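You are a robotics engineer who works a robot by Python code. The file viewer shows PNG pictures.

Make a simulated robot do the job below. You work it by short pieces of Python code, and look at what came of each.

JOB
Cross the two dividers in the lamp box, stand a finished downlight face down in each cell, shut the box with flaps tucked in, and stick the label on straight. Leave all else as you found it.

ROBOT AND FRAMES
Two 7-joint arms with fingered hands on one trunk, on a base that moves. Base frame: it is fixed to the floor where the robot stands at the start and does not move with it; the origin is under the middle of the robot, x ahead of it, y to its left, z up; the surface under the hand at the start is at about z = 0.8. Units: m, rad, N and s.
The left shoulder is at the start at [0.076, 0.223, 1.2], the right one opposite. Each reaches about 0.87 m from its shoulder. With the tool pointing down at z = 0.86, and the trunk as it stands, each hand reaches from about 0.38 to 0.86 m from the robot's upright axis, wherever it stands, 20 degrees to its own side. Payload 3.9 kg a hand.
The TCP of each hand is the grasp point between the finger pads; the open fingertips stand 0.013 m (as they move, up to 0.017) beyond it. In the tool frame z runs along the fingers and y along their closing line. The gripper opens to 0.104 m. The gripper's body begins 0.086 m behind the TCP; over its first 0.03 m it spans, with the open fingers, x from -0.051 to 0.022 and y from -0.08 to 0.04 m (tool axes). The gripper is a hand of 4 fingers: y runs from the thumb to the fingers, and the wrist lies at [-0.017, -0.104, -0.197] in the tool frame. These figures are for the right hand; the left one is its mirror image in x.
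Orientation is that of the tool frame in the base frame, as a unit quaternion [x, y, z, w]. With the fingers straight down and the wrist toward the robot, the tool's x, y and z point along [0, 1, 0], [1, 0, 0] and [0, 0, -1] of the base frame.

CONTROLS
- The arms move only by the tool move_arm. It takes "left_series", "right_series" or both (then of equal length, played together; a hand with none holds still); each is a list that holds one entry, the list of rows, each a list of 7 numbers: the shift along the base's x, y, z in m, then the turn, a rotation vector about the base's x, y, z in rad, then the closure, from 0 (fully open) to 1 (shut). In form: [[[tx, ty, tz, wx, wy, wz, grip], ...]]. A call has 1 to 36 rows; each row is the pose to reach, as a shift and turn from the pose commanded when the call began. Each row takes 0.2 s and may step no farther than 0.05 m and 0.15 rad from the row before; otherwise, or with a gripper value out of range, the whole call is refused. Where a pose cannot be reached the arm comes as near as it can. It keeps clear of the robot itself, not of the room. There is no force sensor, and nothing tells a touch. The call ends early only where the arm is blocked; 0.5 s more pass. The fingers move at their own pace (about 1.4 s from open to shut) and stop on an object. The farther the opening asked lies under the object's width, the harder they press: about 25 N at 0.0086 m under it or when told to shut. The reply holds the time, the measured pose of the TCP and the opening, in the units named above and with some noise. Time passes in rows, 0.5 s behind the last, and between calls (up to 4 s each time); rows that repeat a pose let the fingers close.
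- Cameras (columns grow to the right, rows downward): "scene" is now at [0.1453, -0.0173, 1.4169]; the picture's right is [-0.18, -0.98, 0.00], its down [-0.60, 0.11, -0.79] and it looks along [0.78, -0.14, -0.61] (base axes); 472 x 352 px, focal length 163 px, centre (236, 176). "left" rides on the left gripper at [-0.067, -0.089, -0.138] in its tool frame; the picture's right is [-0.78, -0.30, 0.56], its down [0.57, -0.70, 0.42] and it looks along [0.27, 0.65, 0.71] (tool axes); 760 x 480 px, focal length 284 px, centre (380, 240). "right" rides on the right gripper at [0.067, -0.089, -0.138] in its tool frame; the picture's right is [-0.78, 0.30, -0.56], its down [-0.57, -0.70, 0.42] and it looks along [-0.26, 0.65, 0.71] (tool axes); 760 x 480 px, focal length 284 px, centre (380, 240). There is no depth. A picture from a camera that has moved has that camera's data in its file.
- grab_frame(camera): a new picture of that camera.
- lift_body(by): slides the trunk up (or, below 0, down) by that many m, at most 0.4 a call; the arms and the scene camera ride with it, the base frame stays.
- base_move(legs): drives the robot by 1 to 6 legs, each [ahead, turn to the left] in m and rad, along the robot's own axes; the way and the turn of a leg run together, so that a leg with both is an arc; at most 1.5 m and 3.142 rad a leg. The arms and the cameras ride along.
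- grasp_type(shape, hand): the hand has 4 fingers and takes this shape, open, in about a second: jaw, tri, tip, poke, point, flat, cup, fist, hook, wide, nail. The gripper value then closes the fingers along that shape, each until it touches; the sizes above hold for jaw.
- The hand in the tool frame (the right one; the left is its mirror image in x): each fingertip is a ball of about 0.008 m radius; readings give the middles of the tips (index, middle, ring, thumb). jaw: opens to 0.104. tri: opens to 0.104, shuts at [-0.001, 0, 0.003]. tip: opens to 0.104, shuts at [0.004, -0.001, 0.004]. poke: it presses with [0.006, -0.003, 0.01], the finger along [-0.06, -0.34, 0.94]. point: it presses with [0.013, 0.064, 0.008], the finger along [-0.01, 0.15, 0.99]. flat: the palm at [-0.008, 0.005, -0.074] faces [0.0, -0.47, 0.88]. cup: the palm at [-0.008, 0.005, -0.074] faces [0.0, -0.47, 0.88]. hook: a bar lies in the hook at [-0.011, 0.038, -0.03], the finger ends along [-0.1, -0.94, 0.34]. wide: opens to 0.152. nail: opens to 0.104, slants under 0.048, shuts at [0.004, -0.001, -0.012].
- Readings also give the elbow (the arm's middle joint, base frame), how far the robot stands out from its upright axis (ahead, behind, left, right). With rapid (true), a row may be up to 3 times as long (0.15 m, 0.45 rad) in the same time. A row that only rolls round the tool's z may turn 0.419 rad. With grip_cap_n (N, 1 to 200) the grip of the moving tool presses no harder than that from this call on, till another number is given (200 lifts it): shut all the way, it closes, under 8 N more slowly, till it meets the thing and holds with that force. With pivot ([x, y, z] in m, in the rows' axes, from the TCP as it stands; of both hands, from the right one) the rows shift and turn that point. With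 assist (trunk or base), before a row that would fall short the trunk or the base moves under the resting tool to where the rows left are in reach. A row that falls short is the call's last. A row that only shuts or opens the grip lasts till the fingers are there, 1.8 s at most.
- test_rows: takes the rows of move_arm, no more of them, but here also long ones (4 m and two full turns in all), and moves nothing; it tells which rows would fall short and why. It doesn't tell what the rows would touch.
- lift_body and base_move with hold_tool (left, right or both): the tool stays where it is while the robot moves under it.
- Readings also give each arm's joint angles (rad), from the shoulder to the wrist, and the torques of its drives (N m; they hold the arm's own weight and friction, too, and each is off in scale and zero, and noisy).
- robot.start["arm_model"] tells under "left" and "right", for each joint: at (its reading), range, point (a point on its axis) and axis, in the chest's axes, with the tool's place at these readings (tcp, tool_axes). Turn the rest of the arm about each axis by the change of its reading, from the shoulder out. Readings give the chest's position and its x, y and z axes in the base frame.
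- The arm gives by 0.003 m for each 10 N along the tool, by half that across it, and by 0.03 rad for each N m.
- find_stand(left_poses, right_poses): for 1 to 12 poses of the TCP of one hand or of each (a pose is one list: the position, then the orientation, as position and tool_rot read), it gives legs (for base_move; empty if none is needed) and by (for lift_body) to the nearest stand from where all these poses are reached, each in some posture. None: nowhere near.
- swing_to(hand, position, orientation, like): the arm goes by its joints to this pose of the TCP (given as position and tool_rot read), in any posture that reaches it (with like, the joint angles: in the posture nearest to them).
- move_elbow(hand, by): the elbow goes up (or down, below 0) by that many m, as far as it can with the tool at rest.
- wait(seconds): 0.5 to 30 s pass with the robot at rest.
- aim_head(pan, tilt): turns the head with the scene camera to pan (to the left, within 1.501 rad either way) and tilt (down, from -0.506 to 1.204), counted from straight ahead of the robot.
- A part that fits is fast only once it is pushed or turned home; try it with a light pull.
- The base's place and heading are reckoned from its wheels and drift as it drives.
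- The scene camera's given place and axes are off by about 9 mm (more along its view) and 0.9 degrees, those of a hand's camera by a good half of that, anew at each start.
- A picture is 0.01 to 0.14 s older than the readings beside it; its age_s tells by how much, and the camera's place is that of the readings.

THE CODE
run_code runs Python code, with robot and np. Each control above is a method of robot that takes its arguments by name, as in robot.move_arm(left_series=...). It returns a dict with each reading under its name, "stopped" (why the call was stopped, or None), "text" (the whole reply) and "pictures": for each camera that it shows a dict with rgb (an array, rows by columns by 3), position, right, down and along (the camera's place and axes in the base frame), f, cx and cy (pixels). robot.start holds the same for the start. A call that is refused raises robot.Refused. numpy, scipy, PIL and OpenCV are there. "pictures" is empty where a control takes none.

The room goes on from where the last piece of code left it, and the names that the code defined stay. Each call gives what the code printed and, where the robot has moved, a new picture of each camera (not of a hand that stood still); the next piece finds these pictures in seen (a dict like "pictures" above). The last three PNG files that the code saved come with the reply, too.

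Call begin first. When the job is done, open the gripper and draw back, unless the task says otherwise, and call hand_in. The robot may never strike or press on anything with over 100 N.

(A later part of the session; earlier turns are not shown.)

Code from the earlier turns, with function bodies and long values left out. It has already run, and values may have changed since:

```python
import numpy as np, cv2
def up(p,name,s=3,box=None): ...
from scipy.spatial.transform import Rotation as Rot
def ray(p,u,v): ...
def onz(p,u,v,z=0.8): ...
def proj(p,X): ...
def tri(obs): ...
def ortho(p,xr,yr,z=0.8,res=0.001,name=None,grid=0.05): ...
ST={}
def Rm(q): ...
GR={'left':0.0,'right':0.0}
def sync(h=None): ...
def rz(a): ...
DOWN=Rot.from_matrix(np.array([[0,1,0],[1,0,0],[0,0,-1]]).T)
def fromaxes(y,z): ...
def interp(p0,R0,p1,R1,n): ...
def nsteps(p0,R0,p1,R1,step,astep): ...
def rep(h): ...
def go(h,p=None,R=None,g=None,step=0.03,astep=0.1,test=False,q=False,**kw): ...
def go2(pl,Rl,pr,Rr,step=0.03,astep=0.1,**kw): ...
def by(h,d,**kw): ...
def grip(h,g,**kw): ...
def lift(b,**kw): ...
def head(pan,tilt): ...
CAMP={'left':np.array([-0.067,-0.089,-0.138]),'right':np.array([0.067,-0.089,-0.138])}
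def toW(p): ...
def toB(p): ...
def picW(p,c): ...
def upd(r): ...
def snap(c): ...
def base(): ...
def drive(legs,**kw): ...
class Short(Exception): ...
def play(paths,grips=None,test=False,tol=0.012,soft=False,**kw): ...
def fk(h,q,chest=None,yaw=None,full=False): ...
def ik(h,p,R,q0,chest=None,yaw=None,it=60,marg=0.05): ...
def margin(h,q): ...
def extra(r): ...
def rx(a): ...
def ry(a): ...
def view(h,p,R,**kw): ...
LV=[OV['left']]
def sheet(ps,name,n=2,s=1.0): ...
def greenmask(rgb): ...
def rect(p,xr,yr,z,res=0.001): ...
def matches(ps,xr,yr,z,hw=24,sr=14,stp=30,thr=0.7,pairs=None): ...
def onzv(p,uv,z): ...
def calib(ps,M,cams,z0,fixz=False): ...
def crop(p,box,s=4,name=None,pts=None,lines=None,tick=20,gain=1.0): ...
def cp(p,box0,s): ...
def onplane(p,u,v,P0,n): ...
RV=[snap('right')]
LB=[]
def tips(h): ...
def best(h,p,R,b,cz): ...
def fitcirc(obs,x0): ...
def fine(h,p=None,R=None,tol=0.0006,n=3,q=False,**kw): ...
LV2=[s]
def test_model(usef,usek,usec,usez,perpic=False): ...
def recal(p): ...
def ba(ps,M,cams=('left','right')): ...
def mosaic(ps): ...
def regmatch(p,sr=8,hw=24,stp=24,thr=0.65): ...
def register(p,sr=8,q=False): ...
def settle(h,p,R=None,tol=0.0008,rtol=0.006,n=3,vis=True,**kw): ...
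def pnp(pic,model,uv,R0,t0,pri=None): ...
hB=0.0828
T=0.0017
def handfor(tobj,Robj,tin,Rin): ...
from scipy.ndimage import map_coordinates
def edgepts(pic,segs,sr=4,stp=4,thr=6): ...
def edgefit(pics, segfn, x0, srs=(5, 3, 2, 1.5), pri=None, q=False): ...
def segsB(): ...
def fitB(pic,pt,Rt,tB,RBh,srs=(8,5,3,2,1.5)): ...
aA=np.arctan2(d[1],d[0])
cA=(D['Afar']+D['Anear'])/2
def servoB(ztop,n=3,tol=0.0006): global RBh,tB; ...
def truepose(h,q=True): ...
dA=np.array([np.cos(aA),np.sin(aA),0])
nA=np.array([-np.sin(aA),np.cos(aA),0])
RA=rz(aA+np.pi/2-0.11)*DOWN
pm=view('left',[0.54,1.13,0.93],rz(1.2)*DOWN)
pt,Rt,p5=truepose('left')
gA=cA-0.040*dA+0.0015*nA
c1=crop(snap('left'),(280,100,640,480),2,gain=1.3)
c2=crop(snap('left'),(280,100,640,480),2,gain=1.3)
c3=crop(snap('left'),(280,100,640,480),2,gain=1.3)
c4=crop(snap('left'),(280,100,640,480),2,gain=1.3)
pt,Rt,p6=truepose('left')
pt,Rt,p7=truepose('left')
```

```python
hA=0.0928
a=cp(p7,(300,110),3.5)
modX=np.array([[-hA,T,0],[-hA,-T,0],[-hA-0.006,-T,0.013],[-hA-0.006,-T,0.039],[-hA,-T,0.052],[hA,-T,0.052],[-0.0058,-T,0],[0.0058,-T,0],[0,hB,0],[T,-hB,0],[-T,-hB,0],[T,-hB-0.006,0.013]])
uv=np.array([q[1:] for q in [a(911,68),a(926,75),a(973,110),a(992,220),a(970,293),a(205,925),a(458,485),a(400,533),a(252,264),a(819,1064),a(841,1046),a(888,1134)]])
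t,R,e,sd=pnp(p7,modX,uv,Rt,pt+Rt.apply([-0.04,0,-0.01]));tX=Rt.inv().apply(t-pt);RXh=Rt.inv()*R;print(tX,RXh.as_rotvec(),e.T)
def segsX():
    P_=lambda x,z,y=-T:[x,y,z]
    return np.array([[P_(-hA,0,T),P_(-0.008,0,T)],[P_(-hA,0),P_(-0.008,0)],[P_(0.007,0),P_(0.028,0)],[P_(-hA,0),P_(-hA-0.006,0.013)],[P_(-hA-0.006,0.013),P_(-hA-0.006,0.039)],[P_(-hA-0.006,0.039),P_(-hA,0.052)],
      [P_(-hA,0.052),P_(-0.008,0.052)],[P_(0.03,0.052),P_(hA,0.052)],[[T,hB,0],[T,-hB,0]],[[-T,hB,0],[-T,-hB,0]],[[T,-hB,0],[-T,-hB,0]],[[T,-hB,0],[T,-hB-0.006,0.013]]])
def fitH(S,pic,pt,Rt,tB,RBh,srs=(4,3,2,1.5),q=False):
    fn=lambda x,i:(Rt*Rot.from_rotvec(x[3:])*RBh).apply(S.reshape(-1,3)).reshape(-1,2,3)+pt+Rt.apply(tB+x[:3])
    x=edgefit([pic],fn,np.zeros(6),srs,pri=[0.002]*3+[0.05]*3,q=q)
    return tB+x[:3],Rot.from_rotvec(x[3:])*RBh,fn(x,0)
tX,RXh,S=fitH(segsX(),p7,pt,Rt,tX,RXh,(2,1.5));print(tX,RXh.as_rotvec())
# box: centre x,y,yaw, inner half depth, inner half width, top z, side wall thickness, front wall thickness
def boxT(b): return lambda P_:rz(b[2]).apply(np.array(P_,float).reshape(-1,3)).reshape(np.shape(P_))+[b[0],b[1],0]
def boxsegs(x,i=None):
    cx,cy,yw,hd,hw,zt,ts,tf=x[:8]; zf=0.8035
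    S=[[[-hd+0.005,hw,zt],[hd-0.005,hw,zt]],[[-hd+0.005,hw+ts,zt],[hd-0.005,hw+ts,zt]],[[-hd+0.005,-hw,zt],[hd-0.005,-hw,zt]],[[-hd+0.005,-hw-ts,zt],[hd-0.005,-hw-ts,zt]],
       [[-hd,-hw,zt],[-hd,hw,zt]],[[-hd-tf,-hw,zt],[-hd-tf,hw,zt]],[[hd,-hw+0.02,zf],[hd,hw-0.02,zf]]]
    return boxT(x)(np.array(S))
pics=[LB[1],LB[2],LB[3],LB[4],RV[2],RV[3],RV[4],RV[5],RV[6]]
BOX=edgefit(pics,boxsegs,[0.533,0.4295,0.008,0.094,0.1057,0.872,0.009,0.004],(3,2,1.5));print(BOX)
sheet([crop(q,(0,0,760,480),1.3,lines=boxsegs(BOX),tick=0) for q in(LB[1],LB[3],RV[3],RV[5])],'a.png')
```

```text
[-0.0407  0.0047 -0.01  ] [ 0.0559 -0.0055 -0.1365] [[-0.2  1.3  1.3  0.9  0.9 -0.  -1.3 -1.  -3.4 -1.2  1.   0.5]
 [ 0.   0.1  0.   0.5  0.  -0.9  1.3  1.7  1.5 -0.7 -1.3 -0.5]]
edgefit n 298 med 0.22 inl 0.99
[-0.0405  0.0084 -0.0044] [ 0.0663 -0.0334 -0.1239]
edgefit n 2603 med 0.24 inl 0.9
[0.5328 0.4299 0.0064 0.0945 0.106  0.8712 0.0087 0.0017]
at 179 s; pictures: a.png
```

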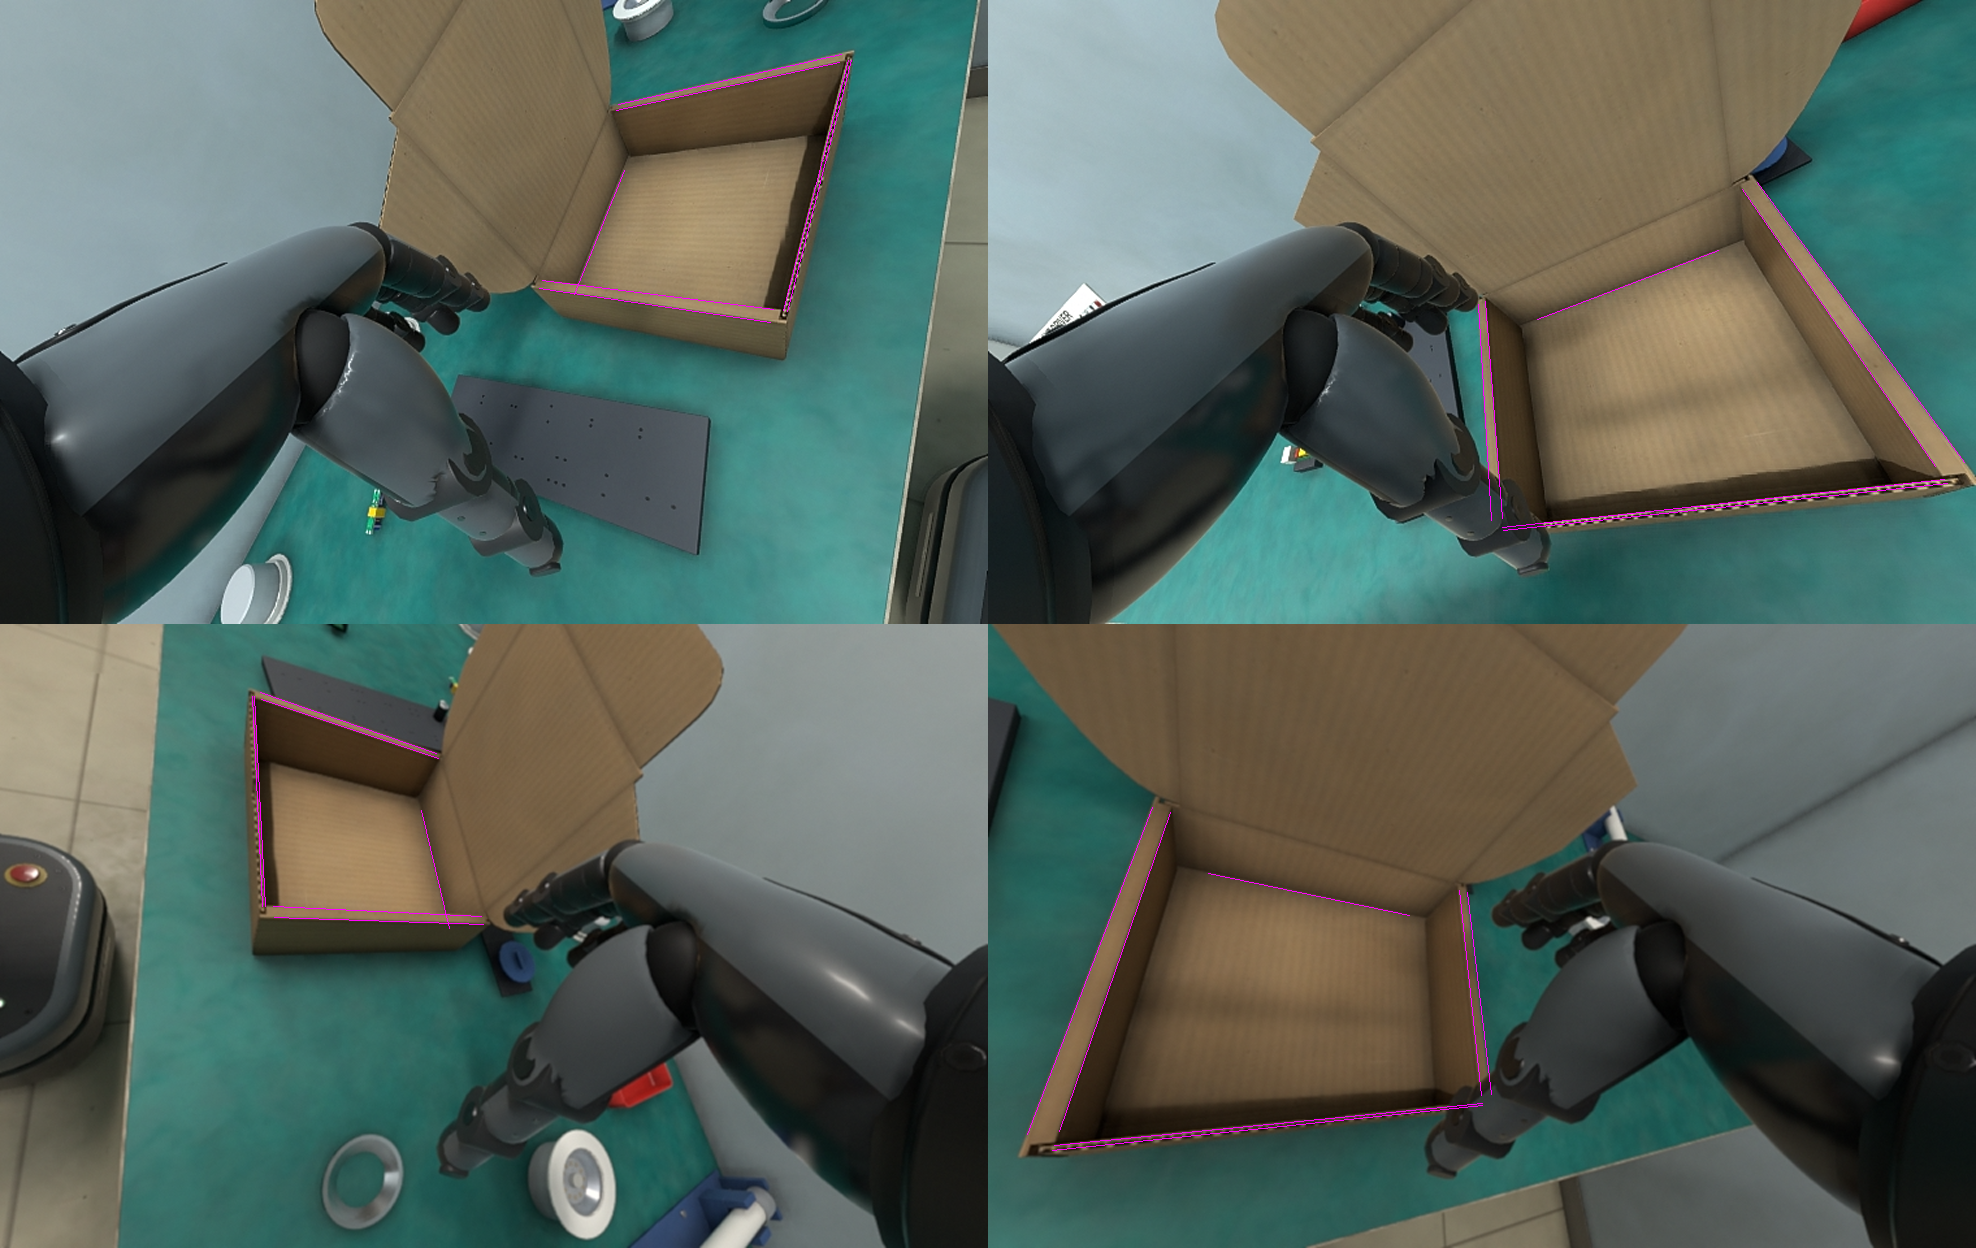

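```python
SX=segsX(); XB=np.zeros(2)
def crossfn(pt,Rt,tX,RXh):
    def fn(x,i=0):
        S=SX.copy()
        S[8:]=(Rot.from_rotvec([x[6],0,x[7]]).apply(S[8:].reshape(-1,3)-[0,0,0.026])+[0,0,0.026]).reshape(-1,2,3)
        return (Rt*Rot.from_rotvec(x[3:6])*RXh).apply(S.reshape(-1,3)).reshape(-1,2,3)+pt+Rt.apply(tX+x[:3])
    return fn
def fitX(pic,pt,Rt,srs=(3,2,1.5)):
    global tX,RXh,XB
    fn=crossfn(pt,Rt,tX,RXh)
    x=edgefit([pic],fn,np.r_[np.zeros(6),XB],srs,pri=[0.002]*3+[0.05]*5)
    tX=tX+x[:3];RXh=Rot.from_rotvec(x[3:6])*RXh;XB=x[6:]
    print('inhand',tX,RXh.as_rotvec(),XB)
    return fn(x)
t,R,e,sd=pnp(p7,modX[:8],uv[:8],Rt,pt+Rt.apply([-0.04,0,-0.01]));tX=Rt.inv().apply(t-pt);RXh=Rt.inv()*R;print(tX,RXh.as_rotvec(),e.T)
S=fitX(p7,pt,Rt,(5,3,2,1.5))
crop(p7,(300,110,620,460),3,'a.png',gain=1.3,lines=S)
```

```text
[-0.0416  0.0053 -0.0097] [ 0.0639  0.0058 -0.1478] [[-0.9  0.6  0.3 -0.2 -0.   0.1 -0.1  0.2]
 [-0.2 -0.2 -0.1  0.5  0.  -0.1 -0.2  0.3]]
edgefit n 322 med 0.2 inl 0.99
inhand [-0.041   0.0066 -0.0071] [ 0.0589 -0.0127 -0.1373] [-0.0573  0.0236]
at 179 s; pictures: a.png
```

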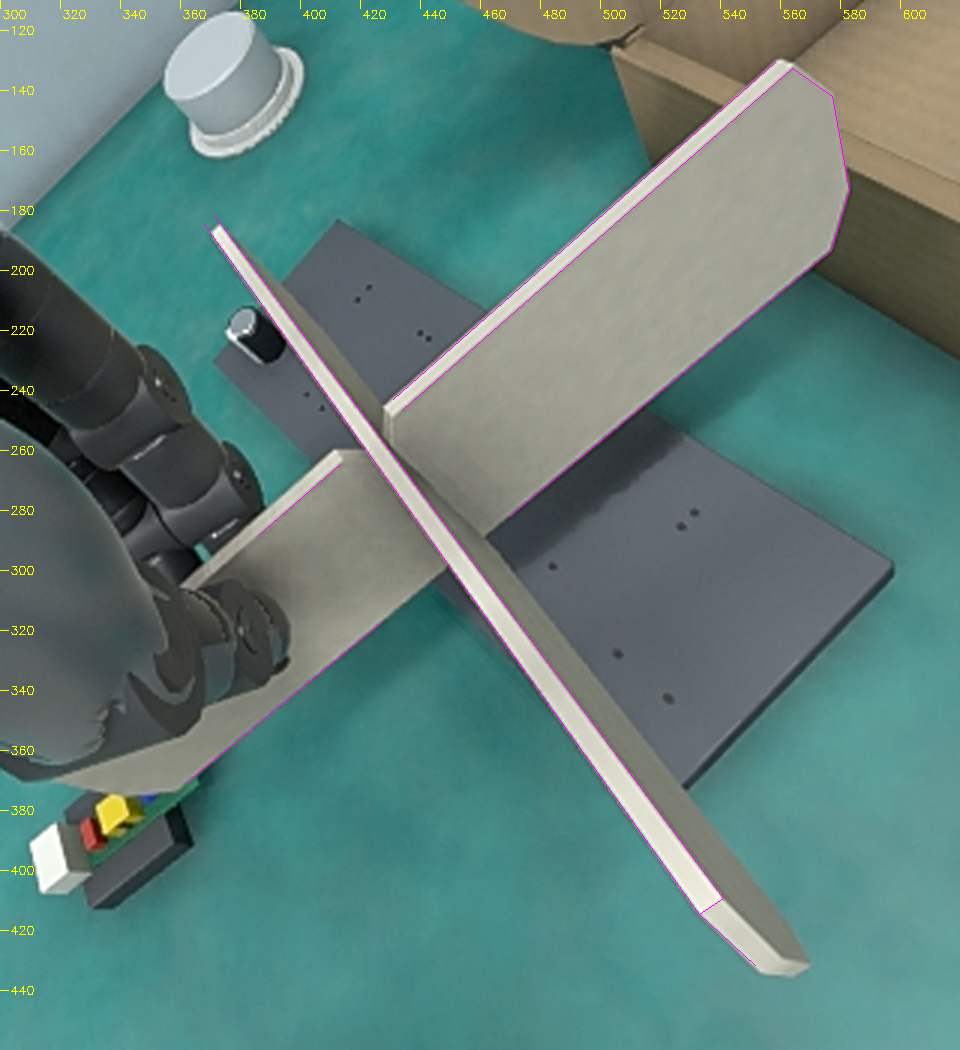

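```python
tX=np.array([-0.0416,0.0053,-0.0097]);RXh=Rot.from_rotvec([0.06,0.004,-0.148])
Ro=rz(BOX[2])*DOWN
ph,Rh=handfor([0.515,BOX[1],0.955],Ro,tX,RXh)
go('left',ph,Rh,step=0.02)
ph,Rh=handfor([BOX[0]+0.0005,BOX[1],0.935],Ro,tX,RXh)
settle('left',ph,Rh,n=2,step=0.008)
pr=view('right',[0.53,0.17,0.97],rz(0.9)*DOWN);register(pr)
pt,Rt,pl=truepose('left',q=False)
S=crossfn(pt,Rt,tX,RXh)(np.zeros(8))
crop(pr,(160,0,460,260),4,'a.png',gain=1.4,lines=S)
crop(pl,(300,80,760,480),2.5,'b.png',gain=1.3,lines=boxsegs(BOX))
```

```text
left pos [0.5155 0.472  0.9449] err mm [-0.7  0.2 -0.1] roterr [ 0.004  0.002 -0.001] w 0.0 t 181.6
settled left [0.5345 0.4725 0.9252] err mm [-0.   0.7  0.2] rot [ 0.002  0.002 -0.004] n 0
reg n 56 dp mm [0.4 1.3 0.8] med 0.16
reg n 38 dp mm [ 1.5  0.2 -0.8] med 0.16
at 186 s; pictures: scene, right, left, a.png, b.png
```

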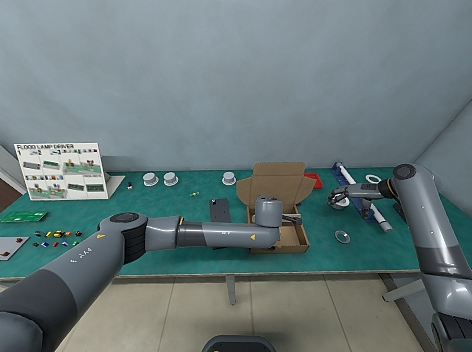

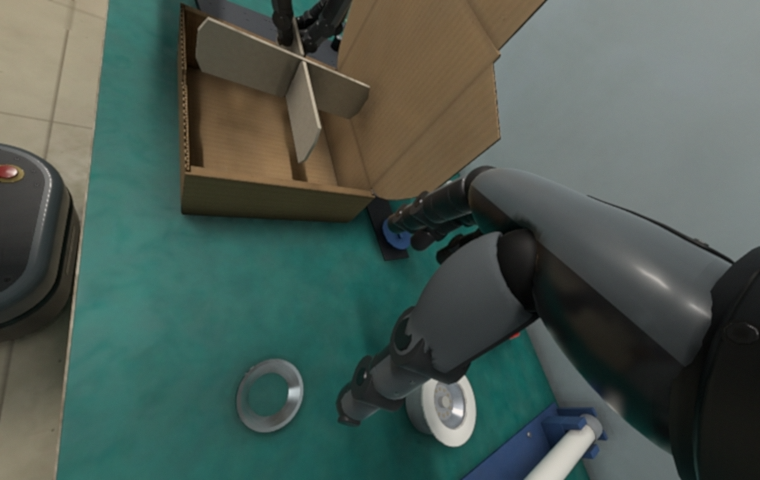

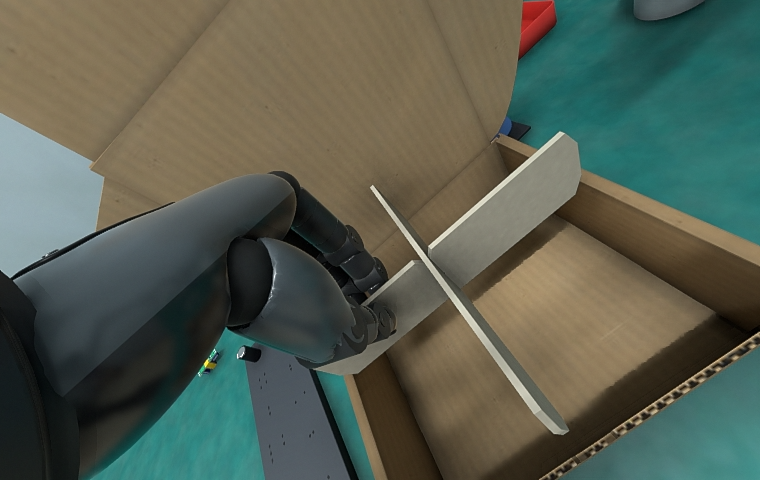

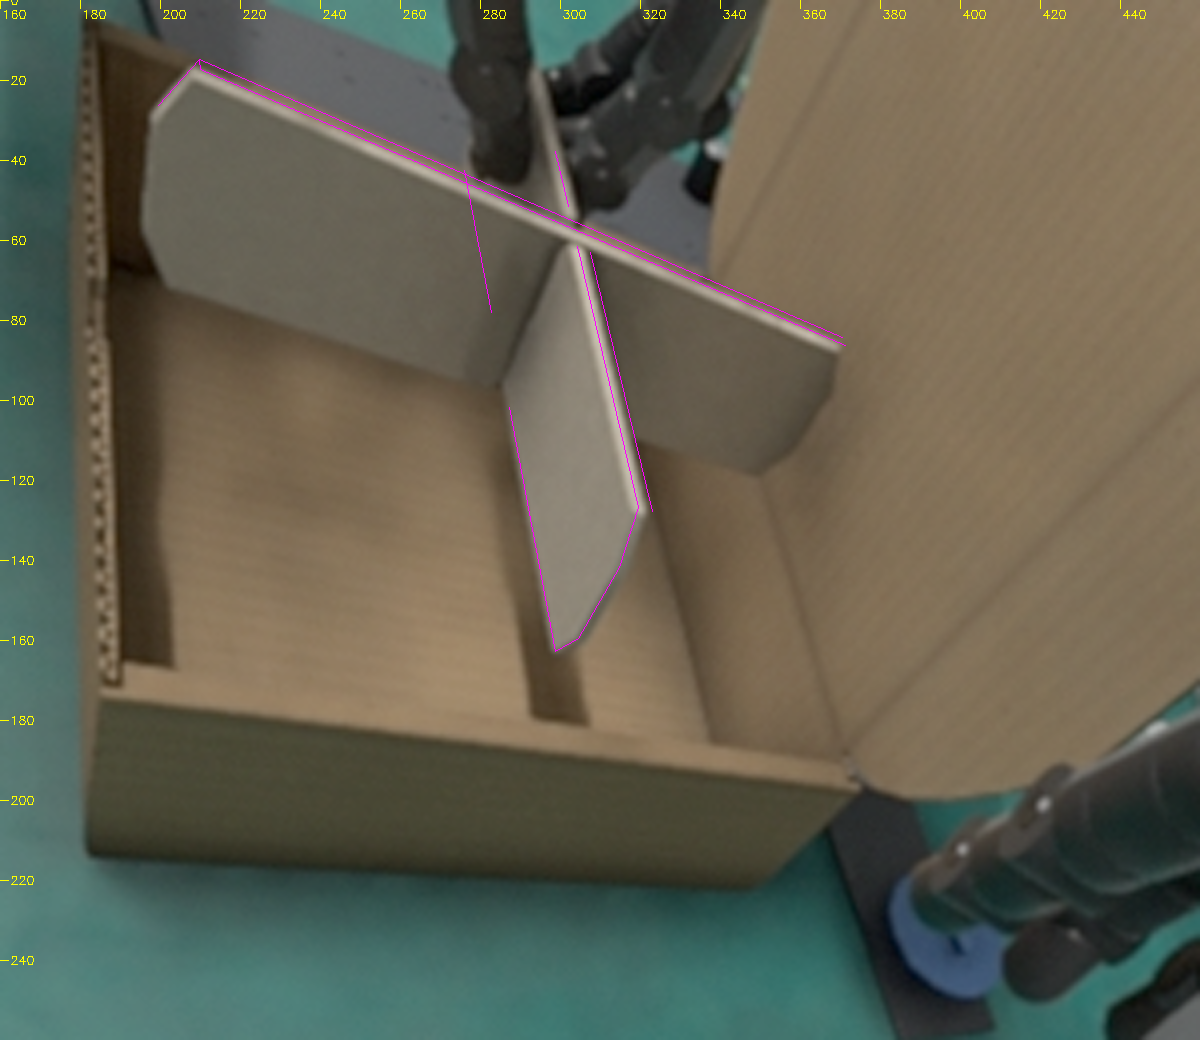

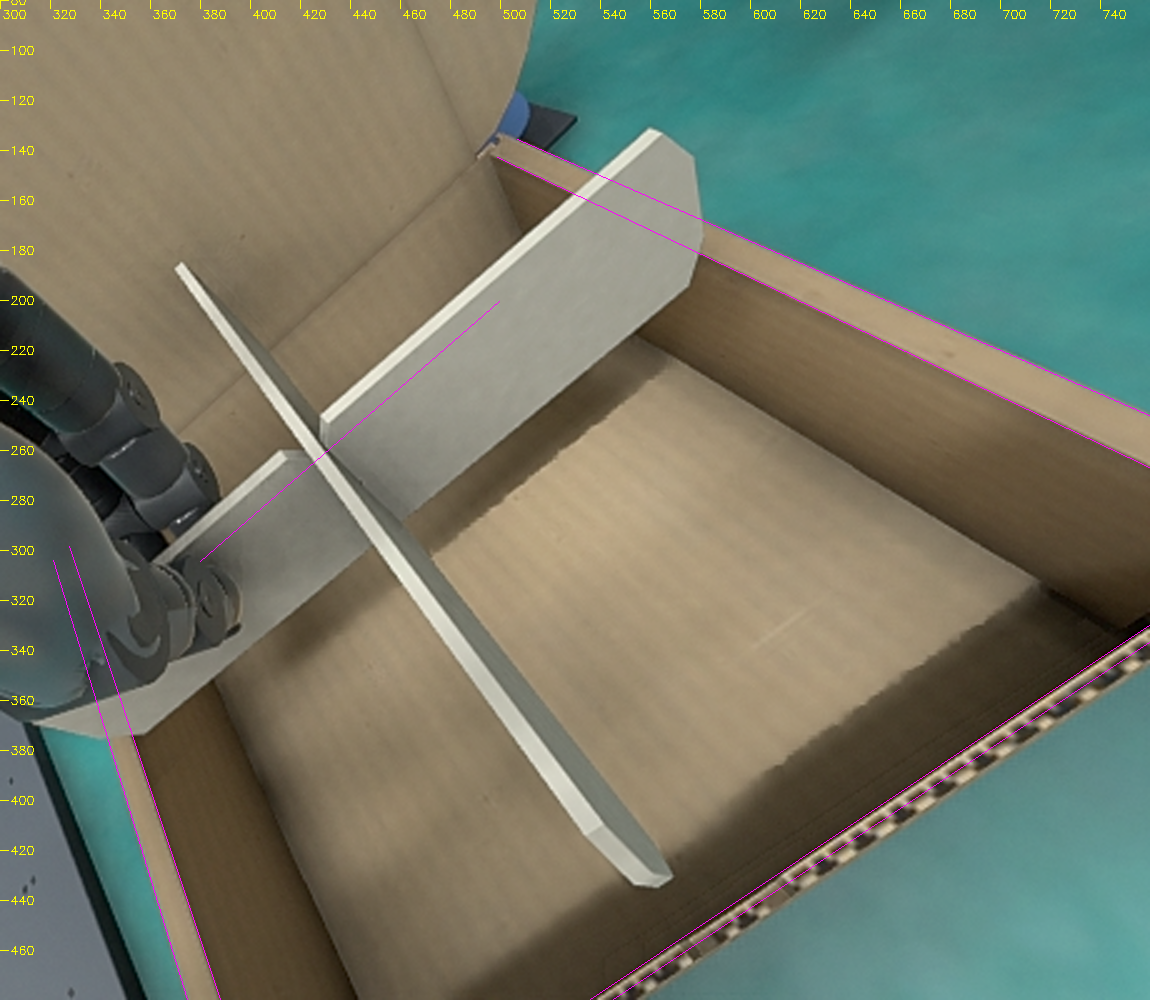

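```python
ph,Rh=handfor([BOX[0]+0.0015,BOX[1],0.895],Ro,tX,RXh)
settle('left',ph,Rh,n=1,step=0.008)
c1=crop(snap('right'),(160,0,460,260),2.5,gain=1.4)
ph,Rh=handfor([BOX[0]+0.0015,BOX[1],0.862],Ro,tX,RXh)
settle('left',ph,Rh,n=1,step=0.008)
c2=crop(snap('right'),(160,0,460,260),2.5,gain=1.4)
for i in range(4):
    by('left',[0,0,-0.0018]);print(ST['left_joint torques'])
pt,Rt,pl=truepose('left',q=False);print('A top',pt+Rt.apply(tX))
c3=crop(snap('right'),(160,0,460,260),2.5,gain=1.4)
sheet([c1,c2,c3],'a.png')
```

```text
settled left [0.536  0.4709 0.8849] err mm [ 0.5 -0.9 -0.1] rot [-0.     0.003  0.007] n 1
register: too few 2
settled left [0.5354 0.4723 0.8513] err mm [-0.   0.5 -0.7] rot [ 0.002  0.002 -0.003] n 1
left pos [0.5349 0.4724 0.8514] err mm [-0.5  0.6  1.2] roterr [ 0.     0.003 -0.003] w 0.0 t 190.7
[13.56, -0.39, 5.94, 3.84, -1.04, 0.18, -0.09]
left pos [0.5372 0.4717 0.8492] err mm [ 1.7 -0.1  0.8] roterr [ 0.     0.003 -0.003] w 0.0 t 191.4
[13.34, -0.35, 5.8, 3.9, -1.2, 0.04, -0.02]
left pos [0.5363 0.4736 0.8474] err mm [0.8 1.8 0.8] roterr [ 0.     0.003 -0.003] w 0.0 t 191.7
[13.51, 0.04, 5.65, 4.16, -1.17, 0.1, -0.08]
left pos [0.5364 0.4728 0.8455] err mm [0.9 1.  0.7] roterr [-0.001  0.001 -0.004] w 0.0 t 192.2
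[13.1, -0.32, 5.83, 4.26, -0.92, 0.11, -0.06]
register: too few 0
A top [0.5348 0.4314 0.8558]
at 192 s; pictures: scene, left, a.png
```

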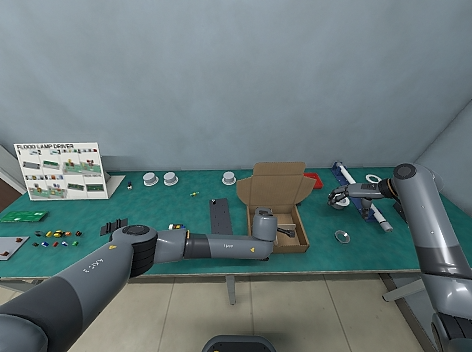

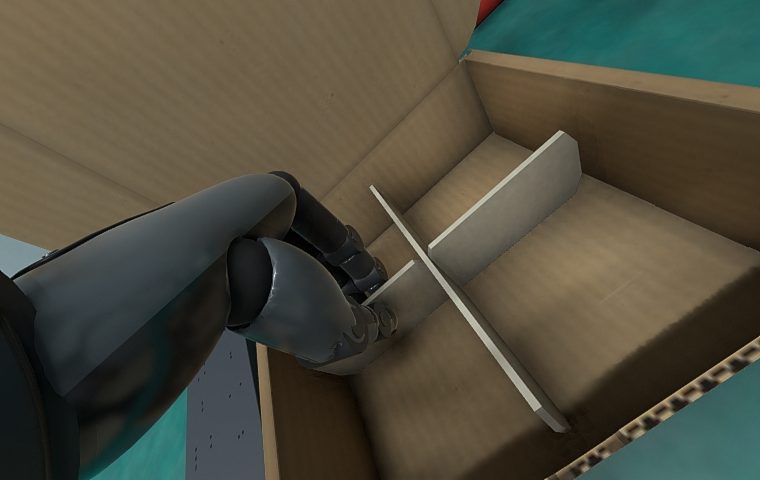

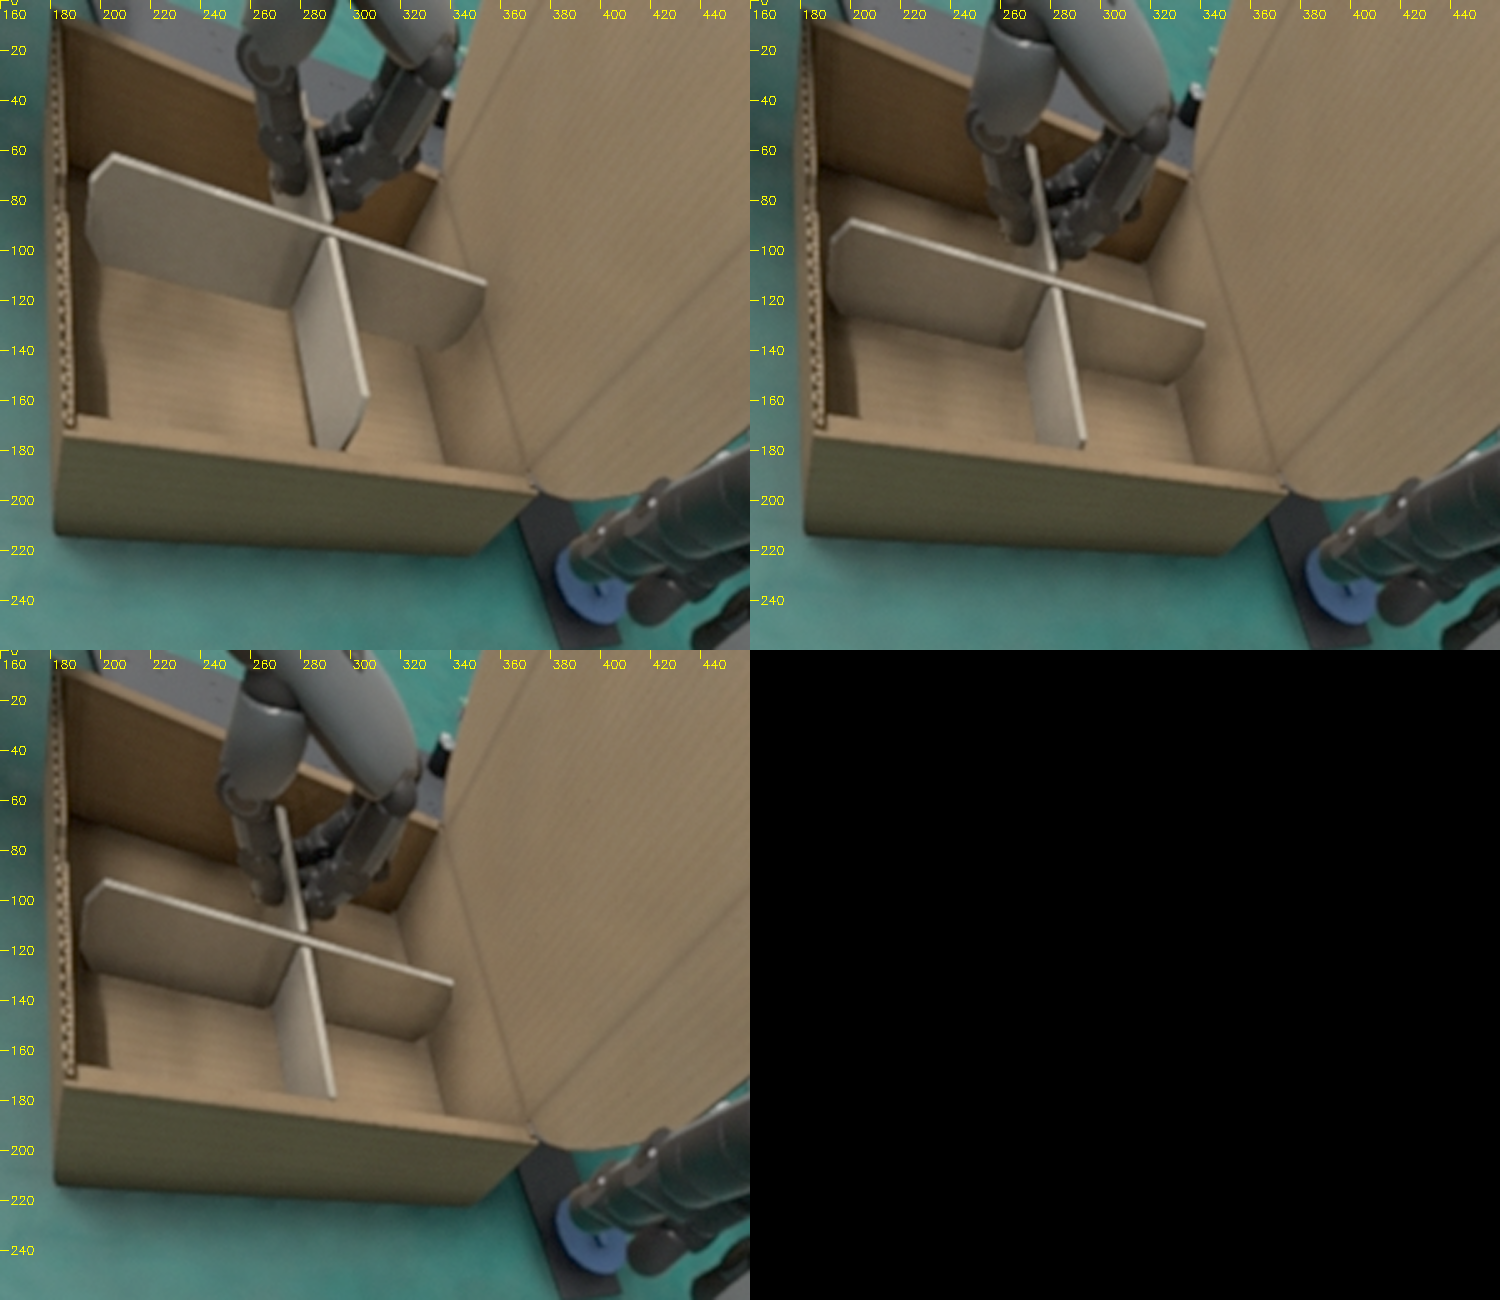

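```python
grip('left',0.92); grip('left',0.8)
by('left',[0,0,0.04],step=0.01)
q1=view('left',[0.50,0.52,0.95],rz(0.0)*DOWN);register(q1)
q2=view('left',[0.52,0.64,0.98],rz(-0.7)*DOWN);register(q2)
q3=register(snap('right'))
def crossW(x,i=0):
    # centre x,y, yawA, yawB, top z A, top z B
    S=[]
    for yw,L,z,off in((x[2]+np.pi/2,hA,x[4],0),(x[3],hB,x[5],0)):
        d=np.array([np.cos(yw),np.sin(yw),0]);n=np.array([-d[1],d[0],0]);c=np.array([x[0],x[1],z])
        for sg in(1,-1):
            for s in(1,-1): S.append([c+s*0.008*d+sg*T*n,c+s*L*d+sg*T*n])
    return np.array(S)
CR=edgefit([q1,q2,q3],crossW,[0.534,0.43,0.006,0.006,0.8555,0.8555],(3,2,1.5));print(CR)
crop(q1,(330,60,760,440),3,'a.png',gain=1.3,lines=list(crossW(CR))+list(boxsegs(BOX)))
crop(q2,(380,0,760,320),3,'b.png',gain=1.3)
```

```text
left pos [0.5362 0.4727 0.8451] err mm [0.7 0.9 0.3] roterr [ 0.    -0.    -0.003] w 0.0072 t 193.4
left pos [0.5363 0.4726 0.8452] err mm [0.8 0.8 0.4] roterr [ 0.    -0.    -0.003] w 0.019 t 194.2
left pos [0.5359 0.4725 0.8853] err mm [0.4 0.7 0.5] roterr [ 0.    -0.    -0.003] w 0.019 t 195.4
reg n 24 dp mm [ 1.5 -0.2  0.5] med 0.18
reg n 26 dp mm [-0.1  0.2 -1.2] med 0.16
reg n 55 dp mm [ 1.  -0.3  0.2] med 0.1
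edgefit n 387 med 0.21 inl 0.87
[0.538  0.43   0.0042 0.0133 0.8508 0.8544]
at 199 s; pictures: scene, left, a.png, b.png
```

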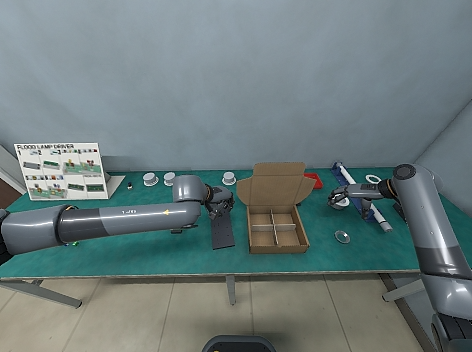

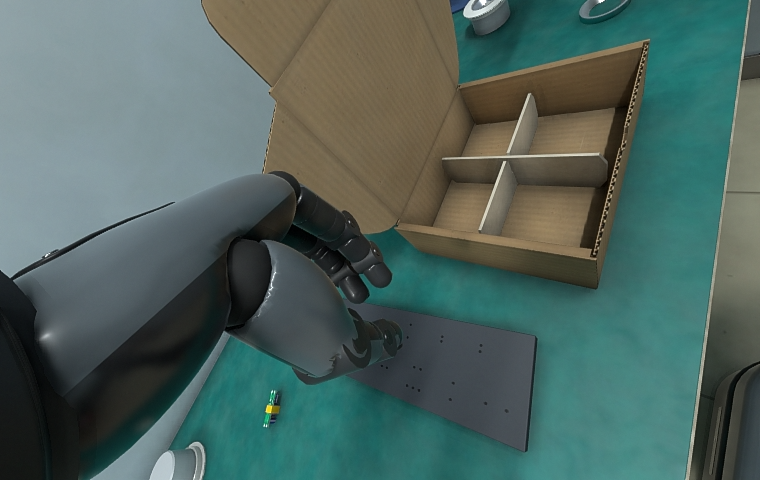

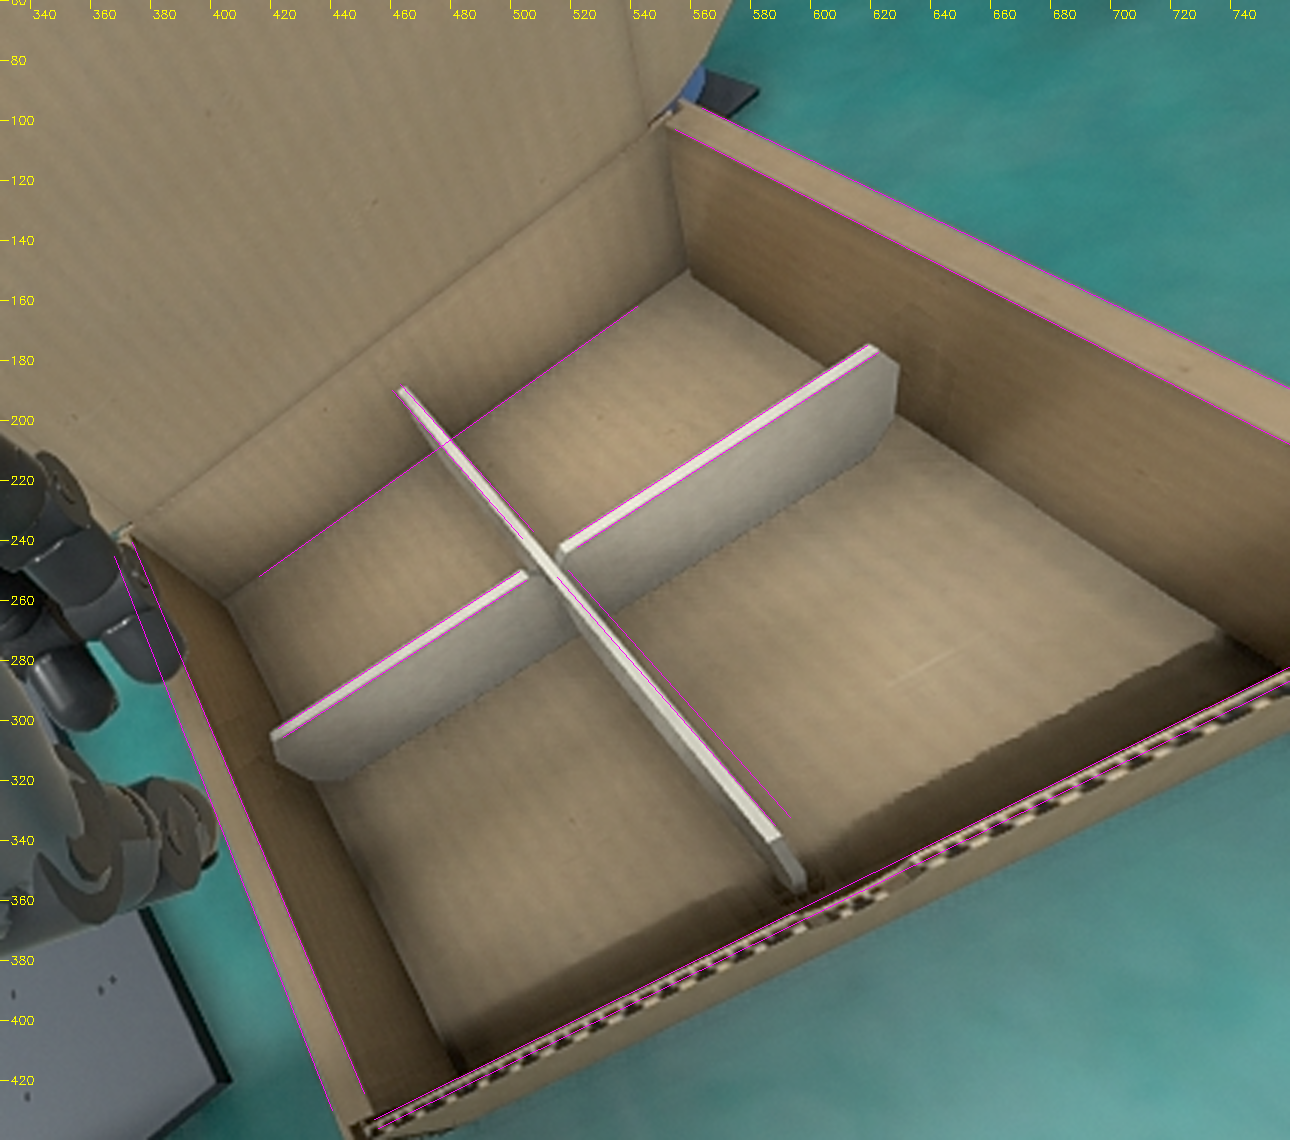

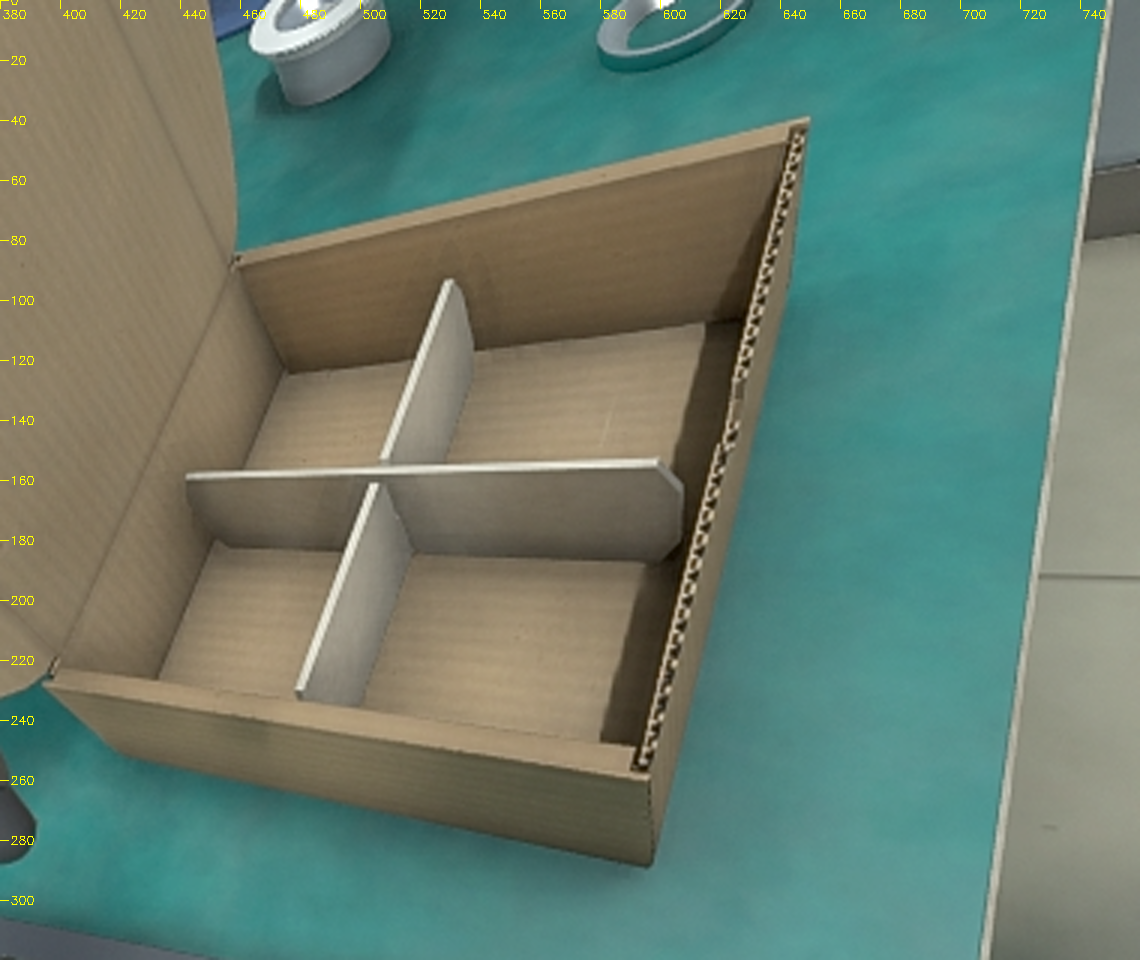

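```python
a=cp(q1,(330,60),3);b=cp(q2,(380,0),3)
E_={}
for nm,o in dict(AR=[a(874,348),b(450,281)],AL=[a(275,738),b(299,695)],Bb=[a(401,388),b(187,478)],Bf=[a(774,838),b(657,462)]).items():
    X,e=tri(o);E_[nm]=X;print(nm,X,e)
print((E_['AR']+E_['AL'])/2,(E_['Bb']+E_['Bf'])/2)
c=(E_['AR']+E_['AL'])/2
dA_=E_['AL']-E_['AR'];dB_=E_['Bb']-E_['Bf']
CR=edgefit([q1,q2,q3],crossW,[c[0],c[1],np.arctan2(dA_[1],dA_[0])-np.pi/2,np.arctan2(dB_[1],dB_[0]),0.8555,0.8555],(1.5,1.2),pri=[0.01,0.01,0.1,0.1,0.0003,0.0003]);print(CR)
RL,RF,HL=0.0323,0.0416,0.0415
def circ(c,r,z,n=40): 
    t=np.linspace(0,2*np.pi,n+1);return np.c_[c[0]+r*np.cos(t),c[1]+r*np.sin(t),np.full(n+1,z)]
def lampsegs(pics,z0=0.8):
    def fn(x,i):
        p=pics[i];v=p['position'][:2]-x[:2];a0=np.arctan2(v[1],v[0]);S=[]
        for r,z,t0,t1 in((RL-0.0008,z0+HL,1.7,4.58),(RL,z0+HL-0.0015,-1.3,1.3),(RF,z0+0.001,-1.7,1.7)):
            t=a0+np.linspace(t0,t1,13);C=np.c_[x[0]+r*np.cos(t),x[1]+r*np.sin(t),np.full(13,z)]
            S+= [[C[k],C[k+1]] for k in range(12)]
        return np.array(S)
    return fn
def edgepts(pic,segs,sr=4,stp=4,thr=6):
    im=cv2.GaussianBlur(pic['rgb'].astype(np.float32),(0,0),0.6); out=[]
    for k,(A,Bq) in enumerate(segs):
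        a,b=proj(pic,A),proj(pic,Bq);L=np.linalg.norm(b-a)
        if L<0.7: continue
        d=(b-a)/L;n=np.array([-d[1],d[0]])
        for s in np.linspace(0,1,max(1,int(L/stp))+2)[1:-1]:
            c=a+(b-a)*s; ts=np.arange(-sr-1,sr+1.01,0.25)
            if not(3<c[0]<im.shape[1]-3 and 3<c[1]<im.shape[0]-3): continue
            prof=np.mean([np.stack([map_coordinates(im[...,ch],[(c[1]+o*d[1]+ts*n[1])-0.5,(c[0]+o*d[0]+ts*n[0])-0.5],order=1,mode='nearest') for ch in range(3)],1) for o in(-1,0,1)],0)
            g=np.linalg.norm(prof[4:]-prof[:-4],axis=1);tt=ts[2:-2]
            i=(g*np.exp(-0.5*(tt/(sr*0.8))**2)).argmax()
            while 0<i<len(g)-1 and max(g[i-1],g[i+1])>g[i]: i+=1 if g[i+1]>g[i-1] else -1
            if g[i]<thr or i in(0,len(g)-1): continue
            w=g[max(0,i-2):i+3]**4; t0=(w*tt[max(0,i-2):i+3]).sum()/w.sum()
            out.append((k,*(c+n*t0)))
    return np.array(out)
LAMP={}
for nm,pics,x0 in [(1,[LV[2],LV[3],LV[4]],[0.875,1.111]),(2,[LV[1],LV[4],LV[5],LV2[5]],onz(LV[4],540,121,0.8415)[:2]),(3,[LB[0],RV[7],p7],onz(LB[0],473,80,0.8415)[:2])]:
    LAMP[nm]=edgefit(pics,lampsegs(pics),x0,(4,3,2));print(nm,LAMP[nm])
print(onz(RV[2],368,102,0.8415),onz(RV[1],335,192,0.8415))
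sheet([crop(LB[0],(430,50,530,130),6,lines=lampsegs([LB[0]])(LAMP[3],0)),crop(LV[4],(490,90,590,170),6,lines=lampsegs([LV[4]])(LAMP[2],0)),crop(LB[4],(610,0,760,120),4)],'a.png')
```

```text
AR [0.5368 0.3383 0.8536] [array([-0., -0.]), array([0., 0.])]
AL [0.5367 0.5251 0.8513] [array([0., 0.]), array([-0., -0.])]
Bb [0.6199 0.4301 0.853 ] [array([0.2, 0.3]), array([-0.2, -0.1])]
Bf [0.4532 0.4325 0.8542] [array([-0.1, -0.1]), array([0.1, 0. ])]
[0.5367 0.4317 0.8524] [0.5366 0.4313 0.8536]
edgefit n 442 med 0.14 inl 0.99
[ 0.5373  0.4315  0.0042 -0.0146  0.852   0.8546]
edgefit n 182 med 0.2 inl 0.99
1 [0.8753 1.1115]
edgefit n 183 med 0.28 inl 0.91
2 [0.8773 0.9889]
edgefit n 115 med 0.24 inl 0.99
3 [0.8764 0.6366]
[0.8627 0.3698 0.8415] [0.6866 0.075  0.8415]
at 199 s; pictures: a.png
```

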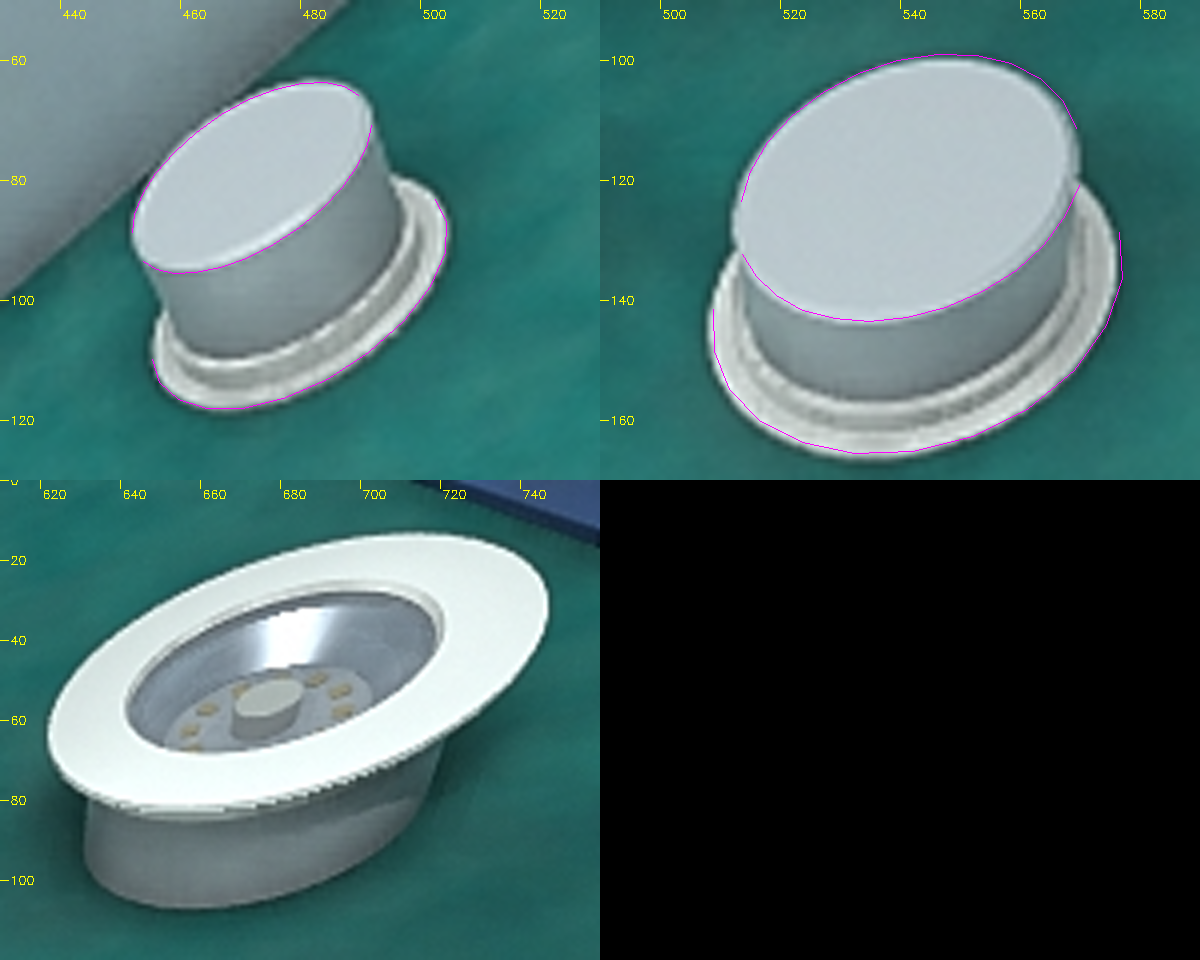

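```python
CAMR={h:(ps[0]['R'].inv().as_matrix()@ps[0]['M0']) for h,ps in(('left',LV),('right',RV))}
def lookpose(h,target,dirv,dist,Rref,px=None):
    px=px or ((540,220) if h=='left' else (220,220))
    d=CAMR[h]@np.array([(px[0]-380)/284,(px[1]-240)/284,1]);d/=np.linalg.norm(d)
    dirv=np.array(dirv,float);dirv/=np.linalg.norm(dirv);d0=Rref.apply(d)
    ax=np.cross(d0,dirv);ang=np.arctan2(np.linalg.norm(ax),d0@dirv)
    R=Rot.from_rotvec(ax/(np.linalg.norm(ax)+1e-9)*ang)*Rref
    return np.array(target)-dirv*dist-R.apply(CAMP[h]),R
def shape(h,s):
    r=upd(robot.grasp_type(shape=s,hand=h)); GR[h]=0.0; e=extra(r)
    if e.strip(): print(e)
go('left',[0.50,0.68,0.99],DOWN,q=True)
ph,Rh=lookpose('right',[0.49,0.68,1.03],[0,1,-0.15],0.33,rz(1.0)*DOWN,px=(260,150));print(ph,Rh.as_matrix().T)
print(go('right',ph,Rh,test=True))
```

```text
[0.5749 0.4859 0.9982] [[-0.915   0.2646  0.3047]
 [ 0.3945  0.7457  0.537 ]
 [-0.0851  0.6115 -0.7867]]
every row is in reach
at 201 s; pictures: scene, left
```

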